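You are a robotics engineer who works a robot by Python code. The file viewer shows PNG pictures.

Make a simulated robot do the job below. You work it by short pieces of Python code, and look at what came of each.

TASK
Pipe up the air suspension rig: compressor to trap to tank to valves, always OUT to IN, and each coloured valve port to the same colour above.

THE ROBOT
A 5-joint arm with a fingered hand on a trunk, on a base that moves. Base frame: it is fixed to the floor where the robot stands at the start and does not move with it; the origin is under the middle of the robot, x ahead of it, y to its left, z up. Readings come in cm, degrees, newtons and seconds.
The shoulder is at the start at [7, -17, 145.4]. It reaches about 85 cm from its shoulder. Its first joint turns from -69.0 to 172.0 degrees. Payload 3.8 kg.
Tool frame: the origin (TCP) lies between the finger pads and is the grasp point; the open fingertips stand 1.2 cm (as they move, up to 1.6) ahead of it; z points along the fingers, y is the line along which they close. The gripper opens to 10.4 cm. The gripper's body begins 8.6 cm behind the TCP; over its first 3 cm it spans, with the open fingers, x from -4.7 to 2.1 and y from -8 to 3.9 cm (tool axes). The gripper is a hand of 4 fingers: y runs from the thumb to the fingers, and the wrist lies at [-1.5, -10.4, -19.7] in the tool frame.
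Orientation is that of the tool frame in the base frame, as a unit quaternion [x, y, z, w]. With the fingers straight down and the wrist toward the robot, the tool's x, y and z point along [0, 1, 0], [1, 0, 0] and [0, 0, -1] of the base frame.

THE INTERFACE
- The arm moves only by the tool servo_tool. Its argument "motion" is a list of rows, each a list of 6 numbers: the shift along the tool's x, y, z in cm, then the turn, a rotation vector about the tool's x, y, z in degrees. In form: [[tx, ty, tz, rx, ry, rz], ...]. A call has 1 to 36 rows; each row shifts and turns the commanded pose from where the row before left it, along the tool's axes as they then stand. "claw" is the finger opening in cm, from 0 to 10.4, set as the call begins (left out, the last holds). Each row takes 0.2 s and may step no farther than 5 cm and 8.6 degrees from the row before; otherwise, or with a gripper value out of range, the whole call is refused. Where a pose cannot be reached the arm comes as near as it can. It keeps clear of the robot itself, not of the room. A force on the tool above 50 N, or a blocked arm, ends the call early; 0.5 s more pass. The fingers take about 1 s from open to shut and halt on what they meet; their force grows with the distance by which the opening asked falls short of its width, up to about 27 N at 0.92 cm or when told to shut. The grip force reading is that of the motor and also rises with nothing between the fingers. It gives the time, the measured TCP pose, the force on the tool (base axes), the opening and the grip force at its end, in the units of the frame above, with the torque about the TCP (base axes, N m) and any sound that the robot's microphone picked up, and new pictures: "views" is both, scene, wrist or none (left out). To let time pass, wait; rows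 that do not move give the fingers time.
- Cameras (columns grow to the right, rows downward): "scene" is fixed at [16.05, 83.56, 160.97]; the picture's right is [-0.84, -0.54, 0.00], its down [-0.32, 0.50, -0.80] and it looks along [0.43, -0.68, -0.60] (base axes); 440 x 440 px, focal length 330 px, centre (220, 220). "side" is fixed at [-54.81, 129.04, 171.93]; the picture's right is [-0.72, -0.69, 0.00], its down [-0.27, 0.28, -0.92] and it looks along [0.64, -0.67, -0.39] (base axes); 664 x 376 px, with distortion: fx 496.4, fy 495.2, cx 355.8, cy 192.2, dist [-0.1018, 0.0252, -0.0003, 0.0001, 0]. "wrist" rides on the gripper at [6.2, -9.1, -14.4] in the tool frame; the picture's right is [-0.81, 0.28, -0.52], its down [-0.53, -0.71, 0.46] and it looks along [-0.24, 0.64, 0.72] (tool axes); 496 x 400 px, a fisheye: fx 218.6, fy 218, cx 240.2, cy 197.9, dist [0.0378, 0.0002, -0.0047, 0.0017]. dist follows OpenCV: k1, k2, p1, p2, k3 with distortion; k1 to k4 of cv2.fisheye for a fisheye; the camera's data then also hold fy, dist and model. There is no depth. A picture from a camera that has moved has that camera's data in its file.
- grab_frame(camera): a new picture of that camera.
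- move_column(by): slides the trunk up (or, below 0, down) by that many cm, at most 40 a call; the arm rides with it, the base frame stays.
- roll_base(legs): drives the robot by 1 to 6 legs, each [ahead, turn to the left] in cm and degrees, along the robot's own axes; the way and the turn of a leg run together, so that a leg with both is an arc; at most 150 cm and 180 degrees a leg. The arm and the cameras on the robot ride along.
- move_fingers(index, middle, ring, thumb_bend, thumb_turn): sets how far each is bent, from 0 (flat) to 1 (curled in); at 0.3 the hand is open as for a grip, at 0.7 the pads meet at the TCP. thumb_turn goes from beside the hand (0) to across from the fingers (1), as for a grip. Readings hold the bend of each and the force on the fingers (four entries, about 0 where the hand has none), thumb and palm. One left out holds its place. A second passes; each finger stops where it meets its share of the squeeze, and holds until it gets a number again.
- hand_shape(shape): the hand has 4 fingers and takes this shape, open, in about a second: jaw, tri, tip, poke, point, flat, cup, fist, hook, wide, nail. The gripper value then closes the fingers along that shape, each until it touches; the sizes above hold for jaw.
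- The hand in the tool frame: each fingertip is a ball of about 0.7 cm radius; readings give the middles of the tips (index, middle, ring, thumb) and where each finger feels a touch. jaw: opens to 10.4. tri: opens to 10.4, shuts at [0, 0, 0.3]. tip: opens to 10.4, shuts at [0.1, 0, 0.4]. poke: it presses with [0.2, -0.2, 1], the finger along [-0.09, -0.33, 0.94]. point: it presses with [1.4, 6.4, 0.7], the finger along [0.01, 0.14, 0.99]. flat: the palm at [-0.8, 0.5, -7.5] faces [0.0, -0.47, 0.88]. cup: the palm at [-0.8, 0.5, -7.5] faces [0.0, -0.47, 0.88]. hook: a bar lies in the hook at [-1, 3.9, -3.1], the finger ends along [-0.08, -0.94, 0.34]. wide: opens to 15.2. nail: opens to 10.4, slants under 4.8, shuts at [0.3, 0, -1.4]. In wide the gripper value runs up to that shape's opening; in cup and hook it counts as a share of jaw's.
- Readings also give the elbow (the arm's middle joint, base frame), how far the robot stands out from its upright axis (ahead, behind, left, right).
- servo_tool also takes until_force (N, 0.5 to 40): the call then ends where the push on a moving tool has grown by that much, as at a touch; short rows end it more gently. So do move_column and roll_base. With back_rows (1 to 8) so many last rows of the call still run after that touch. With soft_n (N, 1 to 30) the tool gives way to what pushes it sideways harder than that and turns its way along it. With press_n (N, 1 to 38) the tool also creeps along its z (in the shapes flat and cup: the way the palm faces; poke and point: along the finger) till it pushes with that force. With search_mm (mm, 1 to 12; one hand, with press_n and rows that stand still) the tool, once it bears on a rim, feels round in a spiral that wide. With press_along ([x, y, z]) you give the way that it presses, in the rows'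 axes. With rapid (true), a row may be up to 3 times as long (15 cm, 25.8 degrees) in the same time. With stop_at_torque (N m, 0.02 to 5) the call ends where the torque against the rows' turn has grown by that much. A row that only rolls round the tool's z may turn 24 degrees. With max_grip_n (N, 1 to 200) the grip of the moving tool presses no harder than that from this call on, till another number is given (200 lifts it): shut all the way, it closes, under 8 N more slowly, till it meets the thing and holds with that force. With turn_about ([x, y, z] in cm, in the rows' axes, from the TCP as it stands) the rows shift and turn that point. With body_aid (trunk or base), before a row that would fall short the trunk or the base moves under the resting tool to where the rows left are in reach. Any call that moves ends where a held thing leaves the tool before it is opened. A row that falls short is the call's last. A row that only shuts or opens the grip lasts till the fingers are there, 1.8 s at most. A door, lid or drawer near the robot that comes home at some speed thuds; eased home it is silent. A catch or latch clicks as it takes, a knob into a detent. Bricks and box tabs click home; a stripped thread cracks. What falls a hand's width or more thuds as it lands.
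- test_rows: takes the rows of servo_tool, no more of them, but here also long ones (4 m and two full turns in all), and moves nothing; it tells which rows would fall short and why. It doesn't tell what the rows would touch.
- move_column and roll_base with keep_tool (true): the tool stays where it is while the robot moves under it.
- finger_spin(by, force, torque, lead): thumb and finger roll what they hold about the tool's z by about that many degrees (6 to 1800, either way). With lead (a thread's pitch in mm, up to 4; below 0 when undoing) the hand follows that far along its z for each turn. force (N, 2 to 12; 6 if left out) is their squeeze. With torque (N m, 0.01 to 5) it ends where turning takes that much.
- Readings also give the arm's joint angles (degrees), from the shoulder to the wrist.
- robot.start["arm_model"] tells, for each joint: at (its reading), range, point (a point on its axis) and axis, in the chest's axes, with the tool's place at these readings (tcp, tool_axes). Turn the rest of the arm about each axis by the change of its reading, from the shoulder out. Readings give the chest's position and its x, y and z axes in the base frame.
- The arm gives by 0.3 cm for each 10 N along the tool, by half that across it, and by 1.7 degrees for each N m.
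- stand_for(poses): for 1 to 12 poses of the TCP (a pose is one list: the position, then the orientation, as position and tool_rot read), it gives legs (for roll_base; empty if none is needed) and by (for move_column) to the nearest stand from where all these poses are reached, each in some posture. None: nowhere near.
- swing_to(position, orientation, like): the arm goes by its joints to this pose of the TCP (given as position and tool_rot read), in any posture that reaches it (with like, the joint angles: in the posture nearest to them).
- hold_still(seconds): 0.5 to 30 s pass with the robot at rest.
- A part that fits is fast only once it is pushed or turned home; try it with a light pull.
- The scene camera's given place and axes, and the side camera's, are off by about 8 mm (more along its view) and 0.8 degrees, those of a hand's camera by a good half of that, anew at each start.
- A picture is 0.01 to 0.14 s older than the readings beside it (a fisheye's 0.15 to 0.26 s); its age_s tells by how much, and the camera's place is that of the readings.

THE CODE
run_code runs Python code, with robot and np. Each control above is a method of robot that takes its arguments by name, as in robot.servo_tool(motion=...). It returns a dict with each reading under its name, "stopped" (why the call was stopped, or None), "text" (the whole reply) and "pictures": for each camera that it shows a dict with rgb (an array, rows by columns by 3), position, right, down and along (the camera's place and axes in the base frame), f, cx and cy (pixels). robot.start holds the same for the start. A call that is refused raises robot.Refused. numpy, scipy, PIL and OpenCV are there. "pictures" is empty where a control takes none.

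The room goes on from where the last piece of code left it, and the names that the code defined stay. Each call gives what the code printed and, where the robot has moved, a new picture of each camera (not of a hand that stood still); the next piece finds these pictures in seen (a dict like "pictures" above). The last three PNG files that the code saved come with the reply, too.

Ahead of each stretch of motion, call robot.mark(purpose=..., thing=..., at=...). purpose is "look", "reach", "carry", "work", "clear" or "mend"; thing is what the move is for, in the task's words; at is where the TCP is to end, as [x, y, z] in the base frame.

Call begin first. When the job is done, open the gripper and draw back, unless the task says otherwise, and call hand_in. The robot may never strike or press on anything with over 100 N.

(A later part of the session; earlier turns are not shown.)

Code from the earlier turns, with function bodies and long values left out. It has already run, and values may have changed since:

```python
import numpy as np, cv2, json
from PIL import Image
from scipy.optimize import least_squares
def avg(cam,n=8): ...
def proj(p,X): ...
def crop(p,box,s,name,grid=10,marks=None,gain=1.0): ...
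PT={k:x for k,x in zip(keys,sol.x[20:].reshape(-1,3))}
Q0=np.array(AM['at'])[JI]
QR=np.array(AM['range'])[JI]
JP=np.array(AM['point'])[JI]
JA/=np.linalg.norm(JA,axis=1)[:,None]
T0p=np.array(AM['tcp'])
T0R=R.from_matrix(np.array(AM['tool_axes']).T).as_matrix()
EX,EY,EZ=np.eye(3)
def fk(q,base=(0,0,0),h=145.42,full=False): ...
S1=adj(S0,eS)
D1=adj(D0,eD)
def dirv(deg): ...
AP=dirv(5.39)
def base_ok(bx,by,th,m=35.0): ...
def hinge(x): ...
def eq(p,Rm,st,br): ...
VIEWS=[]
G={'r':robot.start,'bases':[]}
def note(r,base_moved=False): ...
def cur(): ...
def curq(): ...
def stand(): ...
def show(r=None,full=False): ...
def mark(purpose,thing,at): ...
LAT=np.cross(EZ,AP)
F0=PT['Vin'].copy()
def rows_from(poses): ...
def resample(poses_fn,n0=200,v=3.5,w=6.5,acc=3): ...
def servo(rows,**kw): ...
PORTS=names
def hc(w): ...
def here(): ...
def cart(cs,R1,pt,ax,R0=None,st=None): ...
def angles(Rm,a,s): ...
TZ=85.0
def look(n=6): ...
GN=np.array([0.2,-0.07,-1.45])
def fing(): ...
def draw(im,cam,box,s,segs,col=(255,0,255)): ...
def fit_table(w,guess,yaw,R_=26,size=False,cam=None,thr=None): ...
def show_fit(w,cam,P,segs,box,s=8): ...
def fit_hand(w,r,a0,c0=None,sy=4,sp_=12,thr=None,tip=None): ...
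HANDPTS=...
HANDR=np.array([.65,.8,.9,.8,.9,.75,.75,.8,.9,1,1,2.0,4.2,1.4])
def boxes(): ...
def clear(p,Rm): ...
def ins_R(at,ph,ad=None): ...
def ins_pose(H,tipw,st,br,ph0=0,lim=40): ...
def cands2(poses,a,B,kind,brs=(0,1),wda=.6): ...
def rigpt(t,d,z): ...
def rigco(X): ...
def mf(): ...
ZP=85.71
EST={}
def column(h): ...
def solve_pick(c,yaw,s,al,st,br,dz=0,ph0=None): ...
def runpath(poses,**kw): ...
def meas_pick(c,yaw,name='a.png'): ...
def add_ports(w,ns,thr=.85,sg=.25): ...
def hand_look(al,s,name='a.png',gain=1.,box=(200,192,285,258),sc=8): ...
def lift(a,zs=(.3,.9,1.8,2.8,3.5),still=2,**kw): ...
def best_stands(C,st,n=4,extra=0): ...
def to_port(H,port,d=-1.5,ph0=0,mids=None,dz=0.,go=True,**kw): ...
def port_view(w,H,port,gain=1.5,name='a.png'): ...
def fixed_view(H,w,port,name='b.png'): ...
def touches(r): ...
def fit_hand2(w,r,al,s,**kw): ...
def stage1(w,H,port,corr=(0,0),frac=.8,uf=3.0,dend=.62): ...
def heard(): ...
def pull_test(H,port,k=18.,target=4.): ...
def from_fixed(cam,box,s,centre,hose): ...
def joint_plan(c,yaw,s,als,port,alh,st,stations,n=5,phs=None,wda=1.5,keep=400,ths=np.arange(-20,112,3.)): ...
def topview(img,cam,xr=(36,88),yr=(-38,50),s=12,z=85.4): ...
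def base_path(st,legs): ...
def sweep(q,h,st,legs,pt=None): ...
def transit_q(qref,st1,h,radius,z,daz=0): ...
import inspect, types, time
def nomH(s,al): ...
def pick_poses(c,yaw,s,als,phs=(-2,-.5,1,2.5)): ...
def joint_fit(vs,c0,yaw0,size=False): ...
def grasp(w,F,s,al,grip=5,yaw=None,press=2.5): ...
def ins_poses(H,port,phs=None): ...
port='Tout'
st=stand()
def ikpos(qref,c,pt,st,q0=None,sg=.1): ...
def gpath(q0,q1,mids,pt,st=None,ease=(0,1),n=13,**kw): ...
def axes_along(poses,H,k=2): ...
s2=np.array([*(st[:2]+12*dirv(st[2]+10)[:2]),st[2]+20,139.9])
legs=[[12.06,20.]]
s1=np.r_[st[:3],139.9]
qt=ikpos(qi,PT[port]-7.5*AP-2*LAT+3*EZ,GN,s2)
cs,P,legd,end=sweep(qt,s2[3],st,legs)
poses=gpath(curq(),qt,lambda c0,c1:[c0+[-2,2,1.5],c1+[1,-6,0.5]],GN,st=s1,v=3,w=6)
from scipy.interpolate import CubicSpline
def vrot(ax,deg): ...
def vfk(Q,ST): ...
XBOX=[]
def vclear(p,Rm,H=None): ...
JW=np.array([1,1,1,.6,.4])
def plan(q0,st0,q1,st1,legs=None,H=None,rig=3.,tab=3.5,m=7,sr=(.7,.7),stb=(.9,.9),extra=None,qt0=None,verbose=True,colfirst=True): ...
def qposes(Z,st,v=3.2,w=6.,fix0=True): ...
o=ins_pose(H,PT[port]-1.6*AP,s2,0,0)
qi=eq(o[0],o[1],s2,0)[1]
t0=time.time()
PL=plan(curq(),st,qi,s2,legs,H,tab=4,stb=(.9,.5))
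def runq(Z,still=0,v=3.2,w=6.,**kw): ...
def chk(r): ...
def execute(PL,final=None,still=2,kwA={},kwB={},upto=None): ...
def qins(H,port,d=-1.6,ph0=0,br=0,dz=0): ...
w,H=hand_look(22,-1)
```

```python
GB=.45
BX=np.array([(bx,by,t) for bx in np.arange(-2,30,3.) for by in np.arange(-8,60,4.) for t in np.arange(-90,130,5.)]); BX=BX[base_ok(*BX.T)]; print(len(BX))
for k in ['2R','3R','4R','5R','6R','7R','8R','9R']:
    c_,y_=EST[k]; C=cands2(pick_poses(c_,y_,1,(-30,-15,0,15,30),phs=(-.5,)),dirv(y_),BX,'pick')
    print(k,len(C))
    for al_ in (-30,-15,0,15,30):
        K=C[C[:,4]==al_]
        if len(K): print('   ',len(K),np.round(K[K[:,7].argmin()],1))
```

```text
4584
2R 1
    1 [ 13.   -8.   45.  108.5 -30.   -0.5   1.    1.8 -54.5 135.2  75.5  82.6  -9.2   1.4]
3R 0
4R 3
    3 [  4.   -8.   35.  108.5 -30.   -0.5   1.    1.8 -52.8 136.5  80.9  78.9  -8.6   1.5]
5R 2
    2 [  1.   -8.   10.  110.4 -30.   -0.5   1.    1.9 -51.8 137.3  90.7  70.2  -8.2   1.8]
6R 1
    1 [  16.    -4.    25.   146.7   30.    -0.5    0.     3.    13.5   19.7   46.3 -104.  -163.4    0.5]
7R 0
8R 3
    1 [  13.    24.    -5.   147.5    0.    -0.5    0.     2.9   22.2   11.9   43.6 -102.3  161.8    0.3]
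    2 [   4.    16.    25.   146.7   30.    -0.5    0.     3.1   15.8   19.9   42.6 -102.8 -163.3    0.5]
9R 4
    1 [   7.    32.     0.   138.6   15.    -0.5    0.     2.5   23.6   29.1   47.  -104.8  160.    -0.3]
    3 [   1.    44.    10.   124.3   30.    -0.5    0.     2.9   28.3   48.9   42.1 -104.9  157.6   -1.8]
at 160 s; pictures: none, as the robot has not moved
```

```python
for k in ['2R','4R','6R','8R']:
    c_=EST[k][0]
    for y_ in (-70,-55,-40,-20,0):
        C=cands2(pick_poses(c_,y_,1,(-20,0,20),phs=(-.5,)),dirv(y_),BX,'pick'); K=C[C[:,7]<1.5]
        print(k,y_,len(C),len(K),np.round(C[C[:,7].argmin()],1) if len(C) else '')
H1=nomH(1,4)
for port_ in ('Vblue','Vred','Vgreen'):
    for ph_ in (-35,-30,-25,-12):
        Rm=ins_R(H1['a'],ph_); C=cands2([(PT[port_]+.4*AP-Rm@H1['tip'],Rm,4,ph_,0)],AP,BX,'ins',wda=2.2)
        print(port_,ph_,len(C),np.round(C[C[:,7].argmin()],1) if len(C) else '')
```

```text
2R -70 0 0 
2R -55 3 0 [  22.    12.    25.   147.4    0.    -0.5    0.     2.9   24.2   12.5   40.4 -101.   161.1    0.2]
2R -40 29 15 [ 10.   28.   35.  140.2  20.   -0.5   0.    0.2  14.2  35.3  49.  -92.1 153.8  -0.6]
2R -20 141 106 [ 16.   20.   35.  147.    0.   -0.5   0.    0.1  10.8  27.   50.9 -90.6 132.9  -0.4]
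2R 0 326 300 [ 16.   12.   45.  146.7   0.   -0.5   0.    0.1  -1.5  28.1  67.4 -91.6 129.2  -0.1]
4R -70 1 0 [  16.    16.    10.   146.8    0.    -0.5    0.     3.    25.3   13.    39.6 -101.3  160.5    0.2]
4R -55 20 9 [ 16.   20.   15.  147.7   0.   -0.5   0.    0.5  16.9  19.4  47.3 -98.3 148.6   0. ]
4R -40 75 53 [  7.   32.   25.  142.7  20.   -0.5   0.    0.1   6.9  36.3  51.4 -82.9 149.1  -0.6]
4R -20 200 178 [ 10.   28.   20.  143.2   0.   -0.5   0.    0.1   6.9  32.2  60.6 -89.5 119.7  -0.6]
4R 0 461 412 [  7.   32.   35.  147.6  20.   -0.5   0.    0.1 -18.8  41.3  55.2 -48.2 141.3   0.1]
6R -70 17 6 [ 16.   20.   10.  139.4  20.   -0.5   0.    0.6  17.2  34.4  47.6 -96.  157.   -0.6]
6R -55 64 46 [ 13.   24.   10.  135.6  20.   -0.5   0.    0.1  14.6  39.6  54.4 -91.9 143.3  -0.9]
6R -40 174 140 [ 19.   12.   10.  146.1   0.   -0.5   0.    0.1   6.9  28.2  57.6 -91.5 129.7  -0.3]
6R -20 404 348 [ 19.   12.   15.  147.8   0.   -0.5   0.    0.1  -4.6  31.3  64.3 -80.8 121.6  -0.3]
6R 0 752 651 [ 13.   24.   15.  145.1  20.   -0.5   0.    0.   -9.6  42.5  52.9 -39.6 120.5  -0. ]
8R -70 8 4 [  4.   40.   10.  138.3  20.   -0.5   0.    0.7  17.9  34.8  48.8 -97.7 156.4  -0.6]
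8R -55 41 29 [ -2.   40.   15.  136.6  20.   -0.5   0.    0.1  16.4  38.8  49.9 -91.9 146.7  -1. ]
8R -40 96 80 [  7.   32.   10.  145.4   0.   -0.5   0.    0.1   7.7  28.4  58.1 -92.7 129.3  -0.4]
8R -20 223 182 [  7.   32.   15.  147.4   0.   -0.5   0.    0.1  -3.7  31.5  64.  -81.4 121.1  -0.3]
8R 0 448 378 [  1.   44.   15.  145.   20.   -0.5   0.    0.   -7.9  42.3  51.4 -39.4 119.4  -0.1]
Vblue -35 134 [ 28.    8.   65.  144.2   4.  -35.    0.    0.1 -26.7  39.7  54.4 -89.3 146.6  -0.4]
Vblue -30 142 [ 28.    8.   60.  144.3   4.  -30.    0.    0.1 -25.5  40.9  60.2 -89.1 143.9  -0.4]
Vblue -25 149 [ 28.    4.   60.  146.5   4.  -25.    0.    0.1 -21.5  38.7  59.9 -88.  142.9  -0.3]
Vblue -12 123 [ 28.    0.   50.  146.4   4.  -12.    0.    0.1 -14.5  37.1  70.7 -89.  134.6  -0.2]
Vred -35 79 [ 22.   12.   70.  143.2   4.  -35.    0.    0.4 -16.3  40.5  48.8 -94.6 142.5  -1. ]
Vred -30 98 [ 25.    8.   70.  146.1   4.  -30.    0.    0.3 -15.5  36.7  53.3 -95.9 145.1  -0.5]
Vred -25 99 [ 25.   12.   65.  147.6   4.  -25.    0.    0.1 -15.7  37.   52.8 -88.3 143.1  -0.5]
Vred -12 103 [ 25.    8.   55.  147.1   4.  -12.    0.    0.1 -10.   35.5  65.7 -90.6 136.   -0.3]
Vgreen -35 49 [ 13.   24.   65.  135.8   4.  -35.    0.    1.4  -9.8  50.   46.7 -93.6 130.9  -2.3]
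Vgreen -30 59 [ 25.   12.   75.  148.    4.  -30.    0.    0.4 -11.1  34.   46.3 -95.2 147.2  -0.6]
Vgreen -25 69 [ 22.   12.   70.  146.6   4.  -25.    0.    0.3  -8.   36.6  49.6 -94.3 142.2  -0.7]
Vgreen -12 83 [ 19.   16.   55.  144.8   4.  -12.    0.    0.2  -1.9  38.2  58.6 -89.9 130.4  -0.8]
at 160 s; pictures: none, as the robot has not moved
```

```python
sc=avg('scene',8); Image.fromarray(topview(sc,S1,s=11)).save('b.png')
def fit_hand3(w,r,s,al0,keep=None):
    tips=np.array(r['fingertips']); a0=np.array([s*np.cos(np.radians(al0)),-.03*s,np.sin(np.radians(al0))]); 
    return fit_hand(w,r,a0,c0=np.array([.3,-.18,-.95])+.5*a0,sy=3)
wm=dict(w); wm['rgb']=w['rgb'].copy(); wm['rgb'][220:228,258:266]=60; wm['rgb'][236:252,250:264]=60
H=fit_hand3(wm,G['r'],-1,0); print(H['al'],H['yaw'],H['c'],H['cost'])
Image.fromarray(show_fit(w,H['cam'],H['P'],H['segs'],(200,192,285,258),8)).save('a.png')
```

```text
-5.817845552623902 2.384649909300594 [ 0.28 -0.12 -0.96] 20.083822881636593
at 163 s; pictures: b.png, a.png
```

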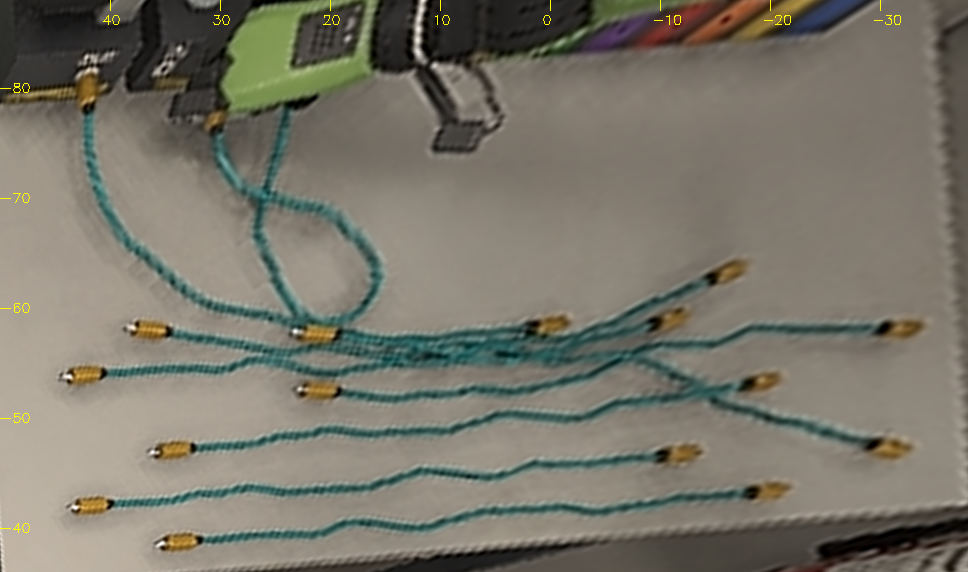

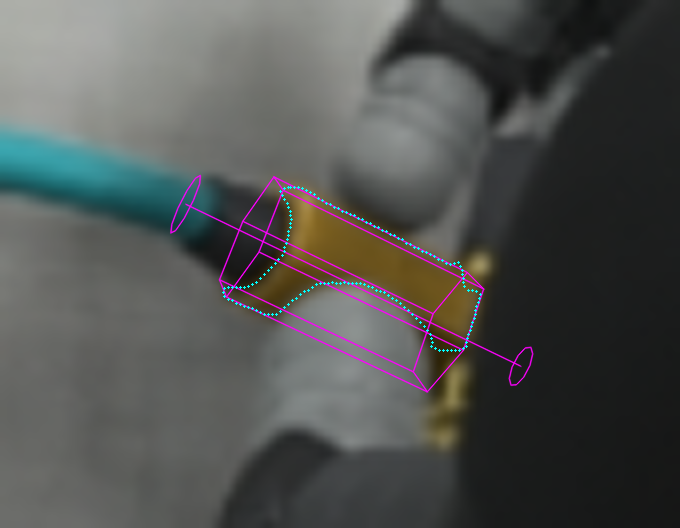

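```python
mark('mend','tank IN hose end, tilt in the fingers',cur()[0])
r=note(robot.move_fingers(middle=.84)); show(); fing()
w=look(8); Image.fromarray(crop(w,(200,180,290,260),8,None,gain=1.3)).save('a.png')
```

```text
t 163.8 stop None p [76.48 32.21 86.72] F [1.0, -0.5, -0.7] T [-0.02, -0.01, -0.02] w 1.01 gf 4.3 q [-45.4  65.5  74.7   3.5  42. ] st [ 12.1   16.35  81.11 139.82] fkerr [-0.16  0.13 -0.08] [ 0.01 -0.12  0.1 ]
   > mean force: [0.55, -0.07, -0.37]
   > touch: [[-0.02, 0.62, -0.95], -, -, [0.48, -0.81, -1.16]]
ff [3.9, 0.1, 0.0, 0.1, 4.4, 0.0] tips [[0.39, 1.09, -1.35], [-0.92, -0.36, -5.09], [-2.47, -0.59, -6.11], [0.18, -1.4, -1.57]] bend [0.74, 0.95, 0.99, 0.5, 1.0]
at 164 s; pictures: scene, wrist, side, a.png
```

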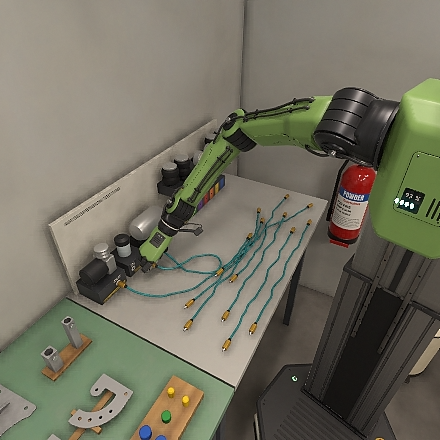

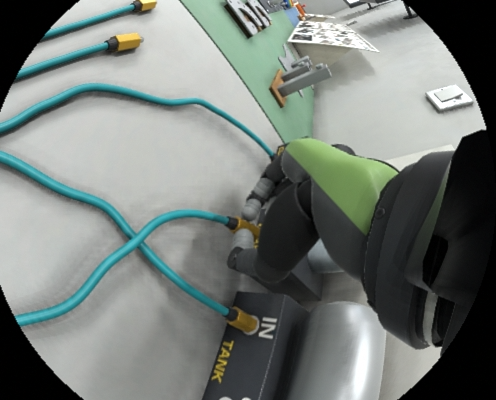

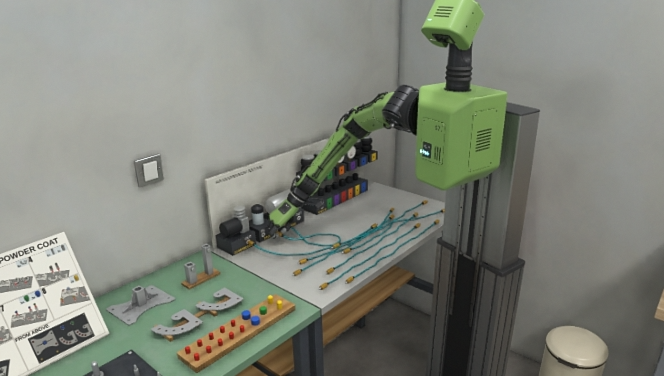

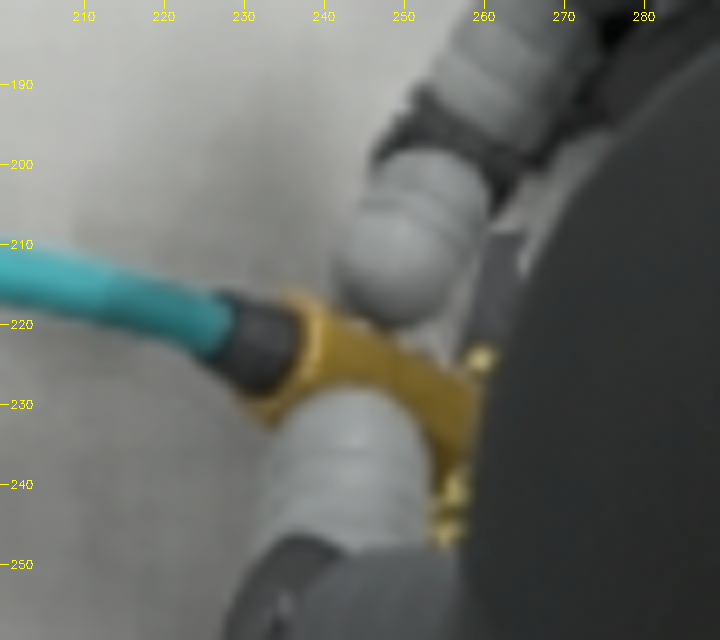

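```python
print(G['r']['text'])
r=note(robot.hold_still(seconds=.5)); fing(); print(touches(r))
```

```text
time_s: 163.8
position: [76.48, 32.21, 86.72]
tool_rot: [-0.024, 0.98, -0.011, 0.196]
force: [1.0, -0.5, -0.7]
mean force: [0.55, -0.07, -0.37]
wrist_torque: [-0.02, -0.01, -0.02]
grip_width: 1.01
grasp_force: 4.3
shape: fingers
bend: [0.74, 0.95, 0.99, 0.5, 1.0]
finger forces: [3.9, 0.1, 0.0, 0.1, 4.4, 0.0]
fingertips: [[0.39, 1.09, -1.35], [-0.92, -0.36, -5.09], [-2.47, -0.59, -6.11], [0.18, -1.4, -1.57]]
touch: [[-0.02, 0.62, -0.95], -, -, [0.48, -0.81, -1.16]]
joint angles: [-45.4, 65.5, 0.0, 74.7, 0.0, 3.5, 42.0]
elbow: [59.2, 8.25, 127.55]
trunk travel left (down, up): [-85.0, 9.0]
robot x, y, heading: [12.2, 16.33, 81.2]
stands out: [30.7, 27.2, 30.9, 63.5]
chest position: [12.0, 16.48, 139.82]
chest axes: [[0.1545, 0.988, 0.0], [-0.988, 0.1545, 0.0003], [0.0003, -0.0001, 1.0]]
ff [3.9, 0.1, 0.1, 0.0, 4.4, 0.0] tips [[0.39, 1.09, -1.35], [-0.89, -0.41, -5.0], [-2.47, -0.59, -6.11], [0.18, -1.4, -1.57]] bend [0.74, 0.95, 0.99, 0.5, 1.0]
[[-0.09, 0.59, -0.93], None, None, [0.5, -0.83, -1.13]]
at 167 s; pictures: scene, wrist, side
```

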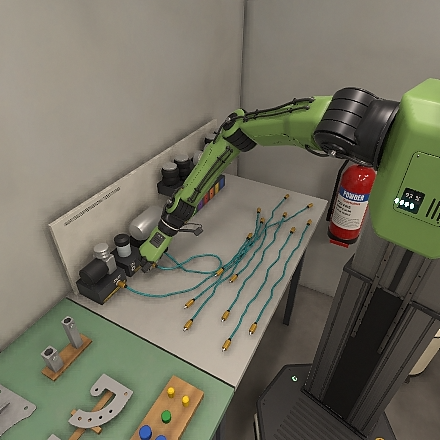

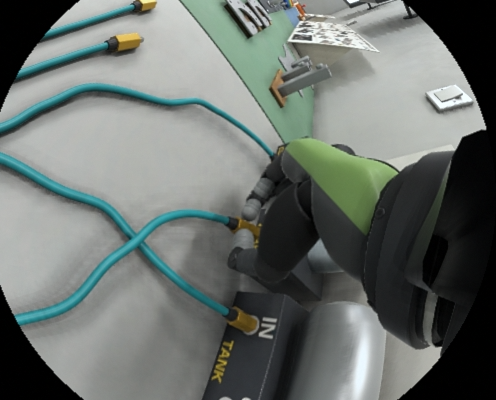

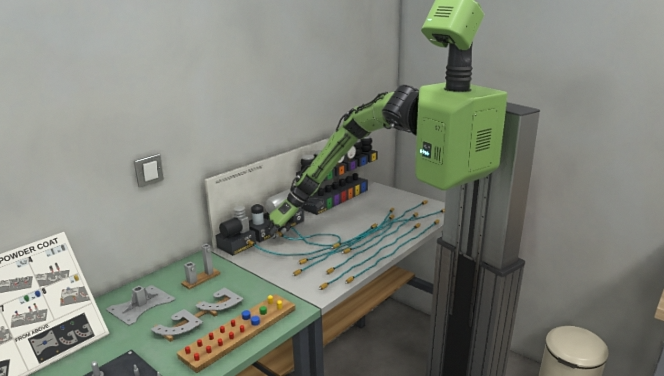

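```python
r=note(robot.move_fingers(middle=.80)); show(); fing()
w=look(8); Image.fromarray(crop(w,(200,180,290,260),8,None,gain=1.3)).save('a.png')
```

```text
t 171.1 stop None p [76.48 32.21 86.72] F [0.9, 0.1, 0.2] T [-0.01, 0.04, 0.0] w 1.01 gf 4.0 q [-45.4  65.5  74.7   3.5  42. ] st [ 12.1   16.37  81.11 139.82] fkerr [-0.16  0.11 -0.08] [-0.05 -0.13 -0.15]
   > mean force: [-0.18, -0.08, 0.14]
   > touch: [[-0.06, 0.49, -0.81], -, -, [0.52, -0.94, -1.18]]
ff [3.9, 0.0, 0.0, 0.0, 4.3, 0.0] tips [[0.39, 1.09, -1.35], [-0.96, -0.45, -4.66], [-2.47, -0.59, -6.11], [0.18, -1.4, -1.57]] bend [0.74, 0.93, 0.99, 0.5, 1.0]
at 171 s; pictures: scene, wrist, side, a.png
```

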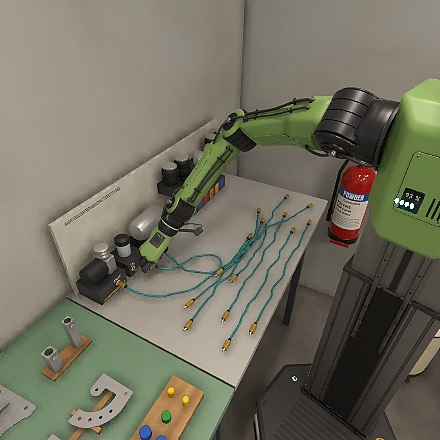

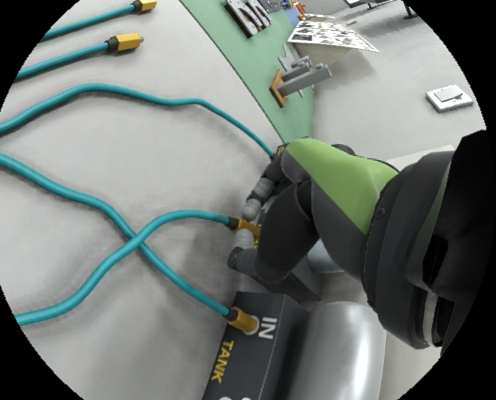

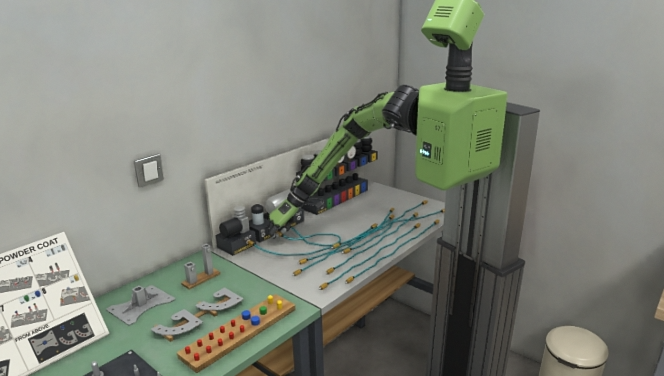

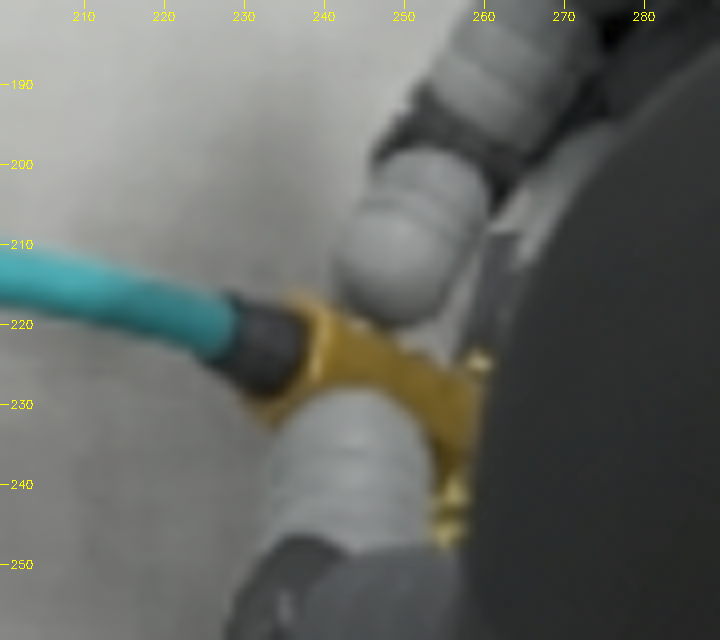

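```python
r=servo([[0]*6],max_grip_n=12); print(r['shape'],r['grasp_force']); fing()
r=note(robot.move_fingers(middle=.80)); show(); fing()
w=look(8); Image.fromarray(crop(w,(200,180,290,260),8,None,gain=1.3)).save('a.png')
```

```text
fingers 3.2
ff [3.5, 0.0, 0.0, 0.0, 3.4, 0.1] tips [[0.39, 1.09, -1.35], [-0.85, -0.71, -4.3], [-2.47, -0.59, -6.11], [0.18, -1.4, -1.57]] bend [0.74, 0.91, 0.99, 0.5, 1.0]
t 175.7 stop None p [76.48 32.21 86.72] F [0.2, -0.9, -0.8] T [-0.02, 0.02, 0.04] w 1.01 gf 4.5 q [-45.4  65.5  74.7   3.5  42. ] st [ 12.1   16.38  81.11 139.82] fkerr [-0.16  0.1  -0.08] [-0.05 -0.13 -0.15]
   > mean force: [-0.1, -0.36, -0.24]
   > touch: [[-0.01, 0.57, -0.9], -, -, [0.45, -0.9, -1.19]]
ff [3.9, 0.1, 0.0, 0.1, 4.4, 0.0] tips [[0.39, 1.09, -1.35], [-0.87, -0.86, -3.64], [-2.47, -0.59, -6.11], [0.18, -1.4, -1.57]] bend [0.74, 0.89, 0.99, 0.5, 1.0]
at 176 s; pictures: scene, wrist, side, a.png
```

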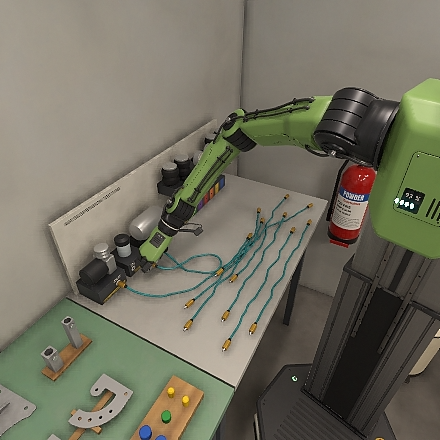

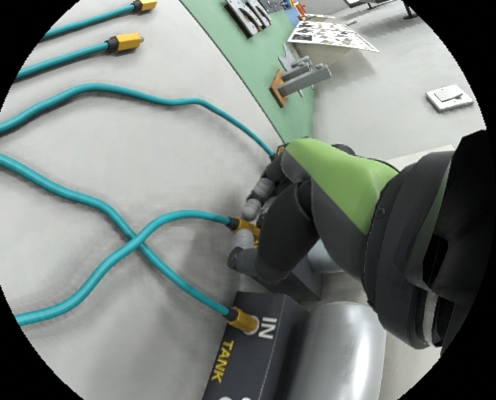

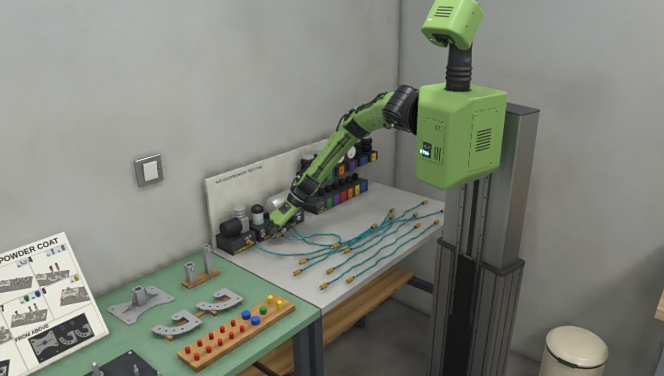

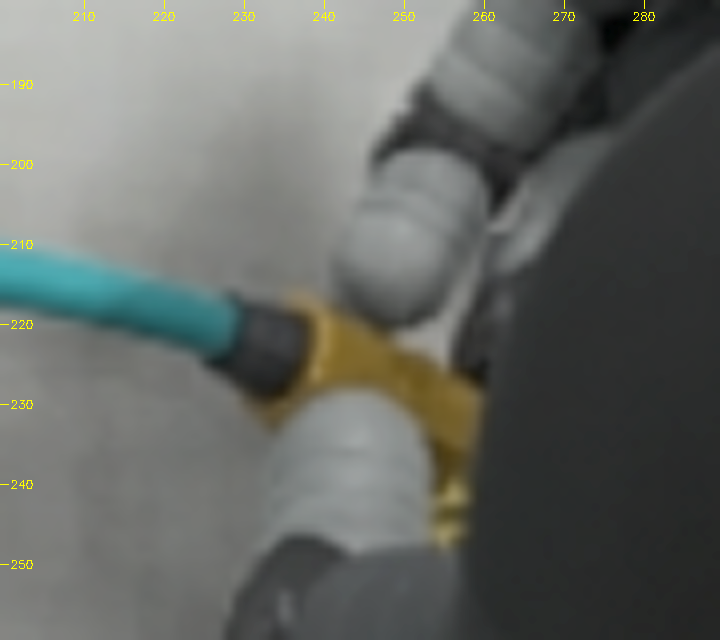

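```python
r=servo([[0]*6],max_grip_n=200); print(r['time_s'],r['grasp_force']); fing()
r=note(robot.move_fingers(middle=.83)); show(); fing()
w=look(8); Image.fromarray(crop(w,(200,180,290,260),8,None,gain=1.3)).save('a.png')
```

```text
179.4 5.0
ff [4.2, 1.8, 0.0, 0.1, 3.9, 0.1] tips [[0.46, 1.05, -1.31], [-0.88, -1.15, -2.95], [-2.47, -0.59, -6.11], [0.18, -1.4, -1.57]] bend [0.74, 0.85, 0.99, 0.5, 1.0]
t 180.3 stop None p [76.5  32.22 86.71] F [-0.3, 0.3, -0.5] T [0.03, -0.02, -0.01] w 0.96 gf 3.1 q [-45.3  65.5  74.6   3.5  41.9] st [ 12.1   16.38  81.11 139.82] fkerr [-0.23  0.07 -0.12] [-0.07  0.   -0.16]
   > mean force: [0.33, -0.25, -0.31]
   > touch: [[0.03, 0.5, -0.96], -, -, [0.68, -1.0, -0.64]]
ff [2.7, 0.0, 0.0, 0.1, 3.4, 0.0] tips [[0.4, 1.04, -1.43], [-0.88, -0.86, -2.52], [-2.47, -0.59, -6.11], [0.22, -1.51, -1.39]] bend [0.75, 0.83, 0.99, 0.5, 1.0]
at 180 s; pictures: scene, wrist, side, a.png
```

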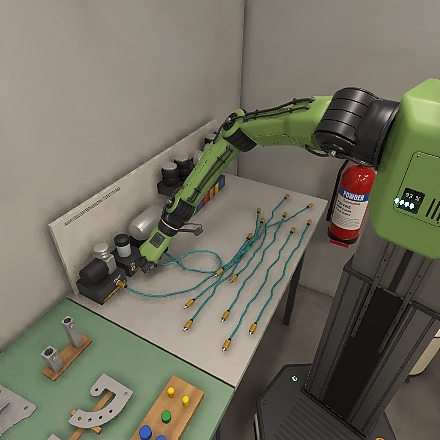

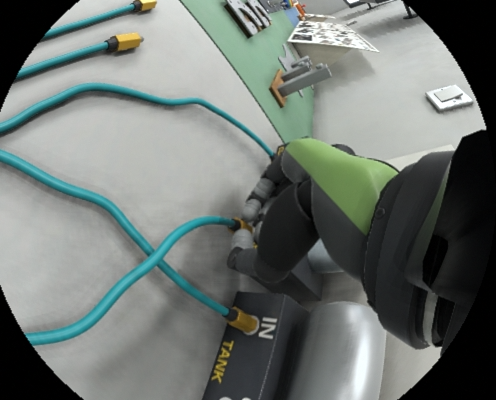

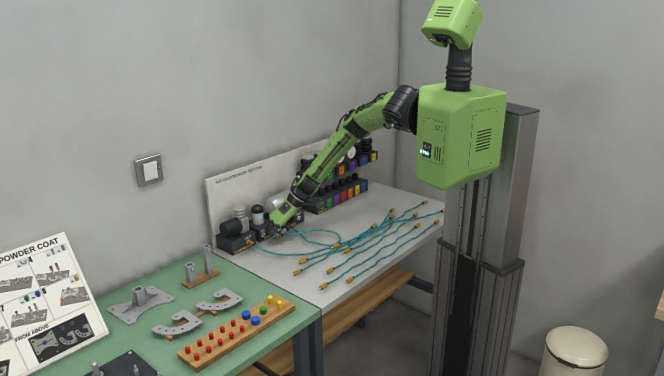

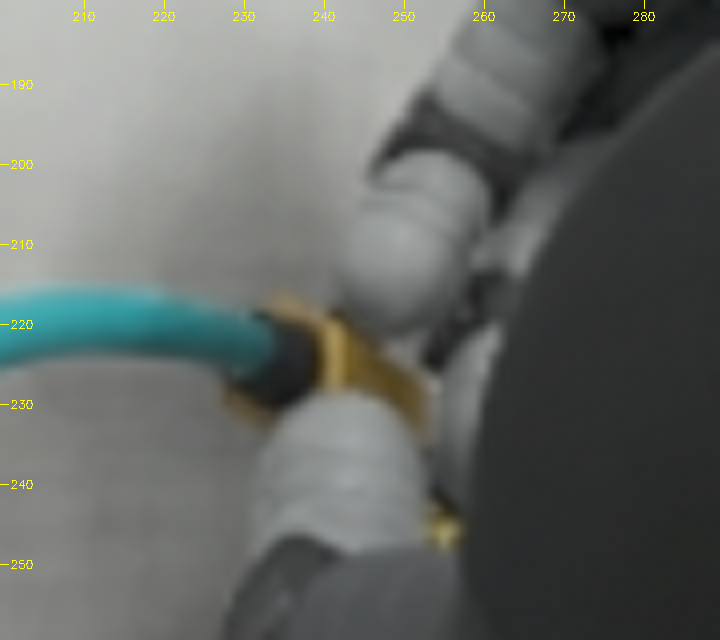

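```python
p0,R0=here(); c0=p0+R0@GN; print(c0,rigco(c0))
tg=c0-2.2*AP; tg[2]=86.25
mark('mend','set the tank IN hose end down in front of the trap',tg-R0@GN)
poses=cart([c0+(tg-c0)*np.array([u,u,v]) for u,v in((.2,.05),(.55,.3),(.85,.65),(1,.9),(1,1))],R0,GN,AP)
print(np.array([clear(*x) for x in poses]).min(0),angles(poses[-1][1],AP,-1))
servo(rows_from(poses)+[[0]*6]); show(); fing()
w=look(6); Image.fromarray(crop(w,(200,180,290,260),8,None,gain=1.3)).save('a.png')
```

```text
[75.88 32.12 88.03] [27.72 -4.49 88.03]
[2.26 0.38] (np.float64(22.486841779778956), np.float64(-1.1001008072330507), np.float64(2.749874304865191))
t 182.0 stop None p [74.26 32.3  85.45] F [-0.1, -0.8, 10.9] T [-0.06, 0.06, 0.08] w 0.93 gf 8.3 q [-44.   61.7  76.4   1.7  37.9] st [ 12.09  16.38  81.11 139.82] fkerr [-0.27  0.17  0.17] [-0.05 -0.07 -0.03]
   > touch: [[0.07, 0.51, -0.91], -, -, [0.48, -0.9, -0.89]]
   > joints allow a turn about the tool's z of: [0.0, 0.0]
ff [6.2, 0.0, 0.0, 0.1, 10.9, 0.0] tips [[0.44, 0.94, -1.55], [-0.91, -0.97, -2.43], [-2.47, -0.59, -6.11], [0.16, -1.41, -1.52]] bend [0.75, 0.83, 0.99, 0.5, 1.0]
at 182 s; pictures: scene, wrist, side, a.png
```

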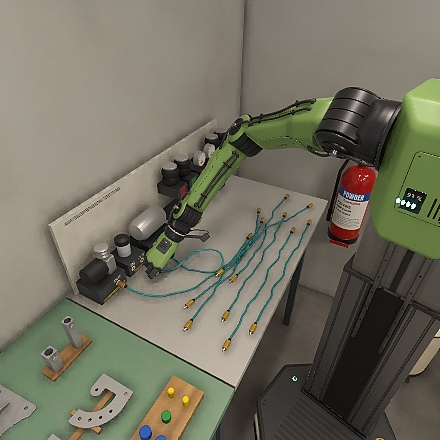

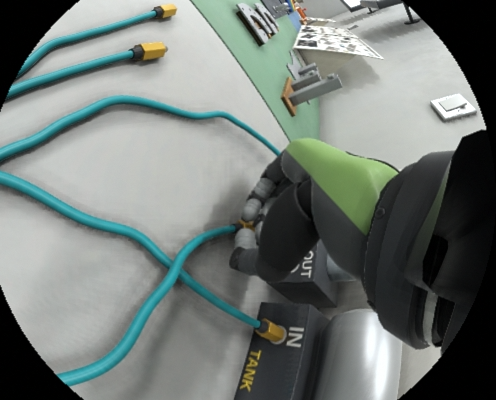

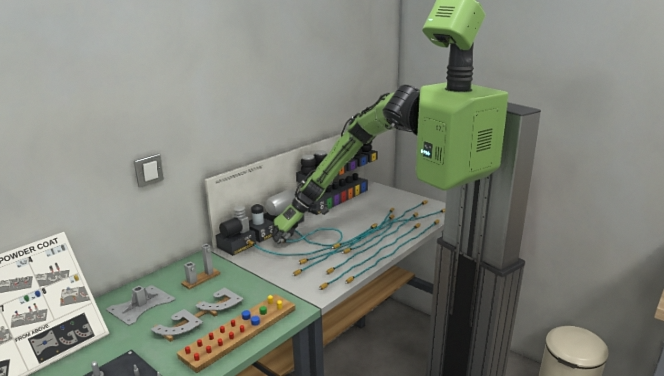

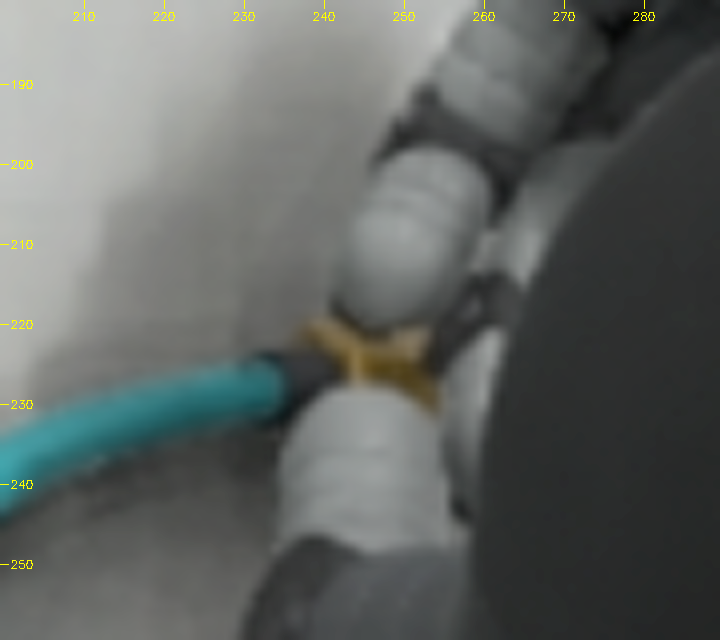

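```python
p0,R0=here(); c0=p0+R0@GN
mark('clear','tank IN hose end',p0+[-1,0,3.5])
poses=cart([c0+[0,0,.3],c0+[0,0,.4],c0+[0,0,.5],c0+[0,0,.8],c0+[-.2,0,1.8],c0+[-.5,0,3],c0+[-.6,0,3.6]],R0,GN,AP)
servo(rows_from(poses)+[[0]*6]*2,claw=3.2); show(); fing()
w=look(6); Image.fromarray(crop(w,(160,150,300,290),5,None,gain=1.3)).save('a.png')
sc=avg('scene',8); Image.fromarray(topview(sc,S1,s=11)).save('b.png')
```

```text
t 184.0 stop None p [73.75 31.73 88.68] F [0.7, -0.1, -1.0] T [0.0, -0.01, -0.02] w 3.18 gf 0.1 q [-57.1  77.6  88.5 -11.6  52.7] st [ 12.1   16.38  81.11 139.8 ] fkerr [-0.13  0.12 -0.03] [0.13 0.1  0.16]
   > mean force: [-0.11, -0.06, 0.12]
   > joints allow a turn about the tool's z of: [0.0, 0.0]
ff [0.1, 0.0, 0.1, 0.0, 0.1, 0.0] tips [[0.22, 2.34, -1.4], [-0.92, -0.44, -4.72], [-2.41, -0.7, -5.55], [0.21, -2.44, -1.53]] bend [0.7, 0.93, 0.95, 0.5, 1.0]
at 184 s; pictures: scene, wrist, side, a.png, b.png
```

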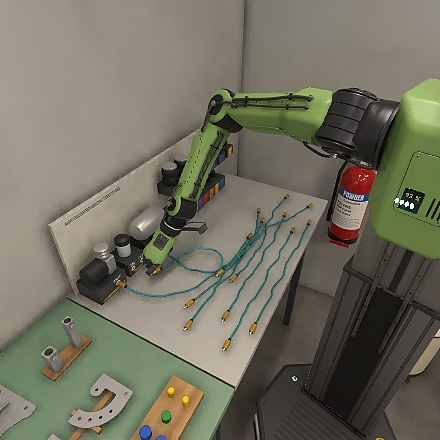

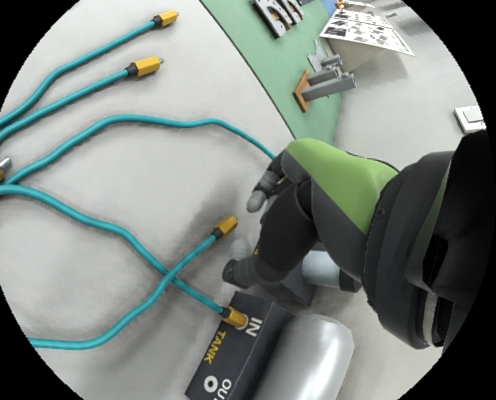

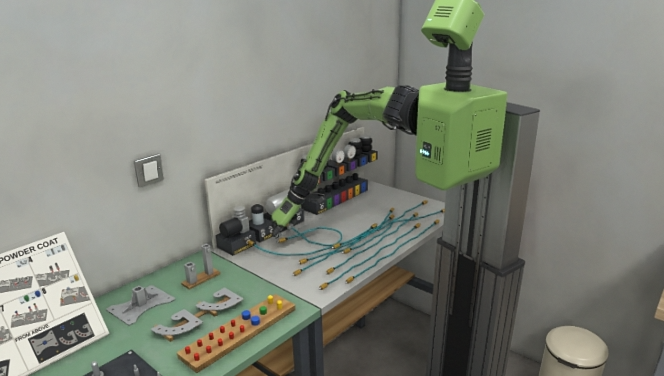

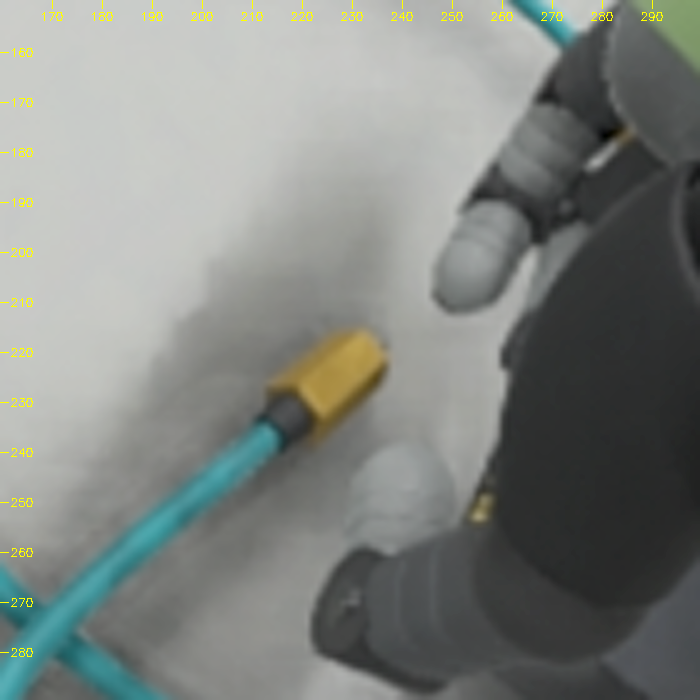

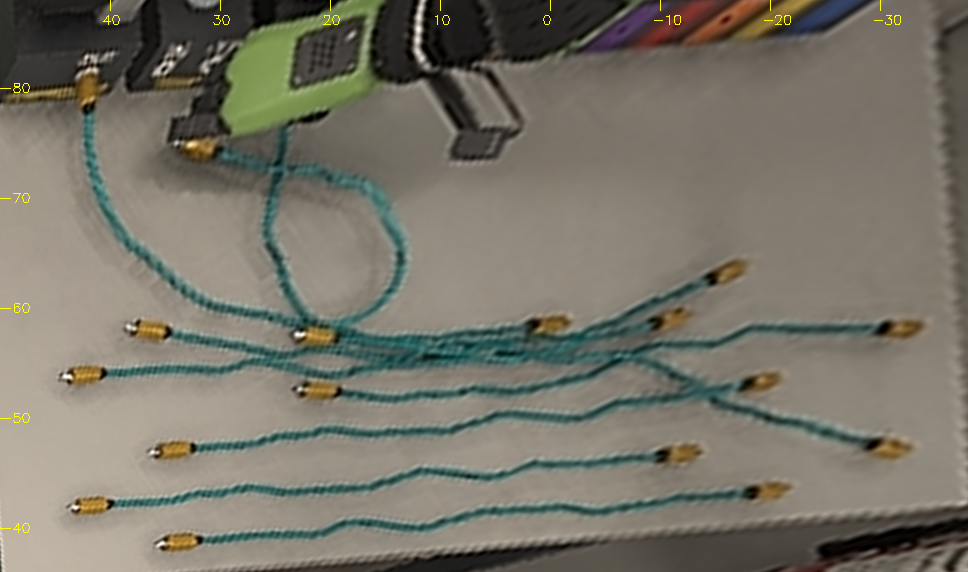

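```python
F=fit_table(w,np.array([74.5,31.5,ZP]),80); print(F['c'],F['yaw'],F['inl']); EST['1R']=(F['c'],F['yaw'])
def boxsegs(c,ax,hs):
    P=np.array([[c+ax.T@(np.array([i,j,k])*hs) for k in(-1,1)] for i in(-1,1) for j in(-1,1)]).reshape(2,2,2,3)
    return [[P[i,j,0],P[i,j,1]] for i in(0,1) for j in(0,1)]+[[P[i,0,k],P[i,1,k]] for i in(0,1) for k in(0,1)]+[[P[0,j,k],P[1,j,k]] for j in(0,1) for k in(0,1)]
cam=hc(w); ax=np.array([cam['right'],cam['down'],cam['along']]); cp=np.array(cam['position']); print(ax,cp)
ims=[]
for nm,cm in (('scene',S1),('side',D1)):
    im=avg(nm,24); u=proj(cm,cp).astype(int); b2=(u[0]-24,u[1]-20,u[0]+16,u[1]+14); im['rgb']=np.clip(255*(im['rgb']/255.)**.7,0,255).astype(np.uint8)
    A=crop(im,b2,14,None,grid=0); ims.append(np.vstack([A,draw(A.copy(),cm,b2,14,boxsegs(cp-1.0*ax[2],ax,np.array([1.25,1.25,1.0])))]))
Image.fromarray(np.hstack(ims)).save('a.png')
im=avg('scene',24); u=proj(S1,PT['Vred']+5*EZ).astype(int); b2=(u[0]-40,u[1]-45,u[0]+35,u[1]+35); im['rgb']=np.clip(255*(im['rgb']/255.)**.6,0,255).astype(np.uint8)
print([(i,round(r_['time_s']),np.round(hc(v)['position']).tolist()) for i,(v,r_) in enumerate(VIEWS)])
```

```text
[74.31 32.46 85.71] 75.00225440240136 0.5241935483870968
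[[ 0.53  0.45  0.72]
 [ 0.7  -0.71 -0.06]
 [ 0.49  0.53 -0.69]] [ 62.66  23.72 101.97]
[(0, 8, [63.0, 51.0, 130.0]), (1, 11, [59.0, 34.0, 110.0]), (2, 12, [59.0, 34.0, 103.0]), (3, 13, [59.0, 34.0, 102.0]), (4, 16, [58.0, 34.0, 103.0]), (5, 20, [57.0, 36.0, 102.0]), (6, 21, [57.0, 36.0, 102.0]), (7, 22, [57.0, 36.0, 103.0]), (8, 24, [58.0, 35.0, 104.0]), (9, 27, [58.0, 36.0, 104.0]), (10, 30, [57.0, 36.0, 100.0]), (11, 31, [57.0, 36.0, 100.0]), (12, 33, [58.0, 36.0, 103.0]), (13, 38, [79.0, 51.0, 103.0]), (14, 41, [82.0, 51.0, 103.0]), (15, 58, [82.0, 51.0, 103.0]), (16, 61, [82.0, 51.0, 103.0]), (17, 62, [82.0, 51.0, 103.0]), (18, 65, [82.0, 51.0, 103.0]), (19, 66, [82.0, 51.0, 103.0]), (20, 69, [82.0, 51.0, 104.0]), (21, 71, [81.0, 52.0, 103.0]), (22, 77, [82.0, 51.0, 104.0]), (23, 78, [82.0, 52.0, 104.0]), (24, 81, [82.0, 51.0, 104.0]), (25, 83, [82.0, 51.0, 104.0]), (26, 92, [64.0, 23.0, 102.0]), (27, 92, [64.0, 23.0, 102.0]), (28, 96, [64.0, 24.0, 101.0]), (29, 98, [65.0, 23.0, 105.0]), (30, 102, [77.0, 37.0, 101.0]), (31, 105, [80.0, 37.0, 101.0]), (32, 108, [80.0, 37.0, 101.0]), (33, 109, [80.0, 37.0, 101.0]), (34, 112, [82.0, 37.0, 101.0]), (35, 115, [82.0, 37.0, 101.0]), (36, 118, [83.0, 37.0, 101.0]), (37, 122, [84.0, 36.0, 102.0]), (38, 135, [57.0, -5.0, 97.0]), (39, 135, [57.0, -5.0, 97.0]), (40, 138, [62.0, -9.0, 92.0]), (41, 143, [62.0, -9.0, 93.0]), (42, 143, [62.0, -9.0, 93.0]), (43, 146, [63.0, -10.0, 95.0]), (44, 151, [63.0, -10.0, 96.0]), (45, 151, [63.0, -10.0, 96.0]), (46, 151, [63.0, -10.0, 96.0]), (47, 158, [66.0, 22.0, 99.0]), (48, 164, [66.0, 22.0, 99.0]), (49, 171, [66.0, 22.0, 99.0]), (50, 176, [66.0, 22.0, 99.0]), (51, 180, [66.0, 22.0, 99.0]), (52, 182, [63.0, 22.0, 97.0]), (53, 184, [63.0, 24.0, 102.0])]
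at 184 s; pictures: a.png
```

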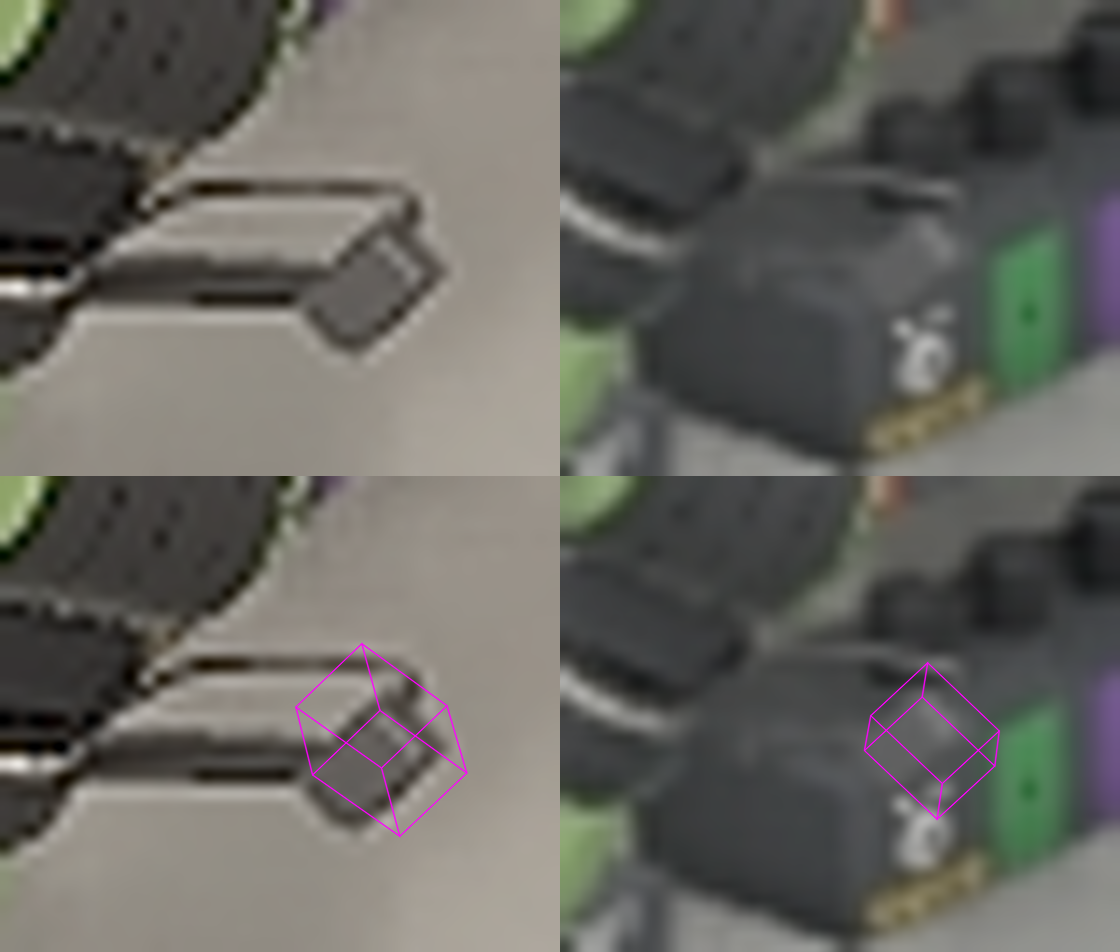

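```python
def cyl(t,d,r,z0,z1,n=24):
    a_=np.linspace(0,2*np.pi,n+1); return [[rigpt(t+r*np.cos(x),d+r*np.sin(x),z) for x in a_] for z in(z0,z1)]
def rbox(t0,t1,d0,d1,z0,z1):
    sg=boxsegs(rigpt((t0+t1)/2,(d0+d1)/2,(z0+z1)/2),np.array([LAT,AP,EZ]),np.array([t1-t0,d1-d0,z1-z0])/2); return [list(np.linspace(a_,b_,8)) for a_,b_ in sg]
TP={n:rigco(PT[n])[0] for n in PORTS}; print({k:round(v,2) for k,v in TP.items()})
segs=[]
for n in ('Vpurple','Vred','Vorange','Vyellow'): segs+=cyl(TP[n],3.0,1.2,90.15,92.6)
segs+=rbox(-30.3,2.7,0,6,85,90.15)+rbox(TP['Uorange']-2.8,TP['Uorange']+2.8,0,6,97.6,102.3)
ims=[]
for i,b2 in ((39,(220,0,400,150)),(46,(200,0,440,200))):
    v=VIEWS[i][0]; vb=dict(v); vb['rgb']=np.clip(255*(v['rgb']/255.)**.55,0,255).astype(np.uint8); sc_=5 if i==39 else 4
    A=crop(vb,b2,sc_,None,grid=20); Image.fromarray(draw(A,hc(v),b2,sc_,segs)).save('a.png' if i==39 else 'b.png')
```

```text
{'Ured': np.float64(2.27), 'Ugreen': np.float64(-5.14), 'Uorange': np.float64(-12.5), 'Upurple': np.float64(-19.87), 'Ublue': np.float64(-27.27), 'Uyellow': np.float64(-34.7), 'Vin': np.float64(0.0), 'Vgreen': np.float64(-4.53), 'Vpurple': np.float64(-9.11), 'Vred': np.float64(-13.71), 'Vorange': np.float64(-18.3), 'Vyellow': np.float64(-22.88), 'Vblue': np.float64(-27.48), 'Cout': np.float64(38.56), 'Tin': np.float64(31.68), 'Tout': np.float64(27.48), 'Kin': np.float64(20.64), 'Kout': np.float64(13.35)}
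at 184 s; pictures: a.png, b.png
```

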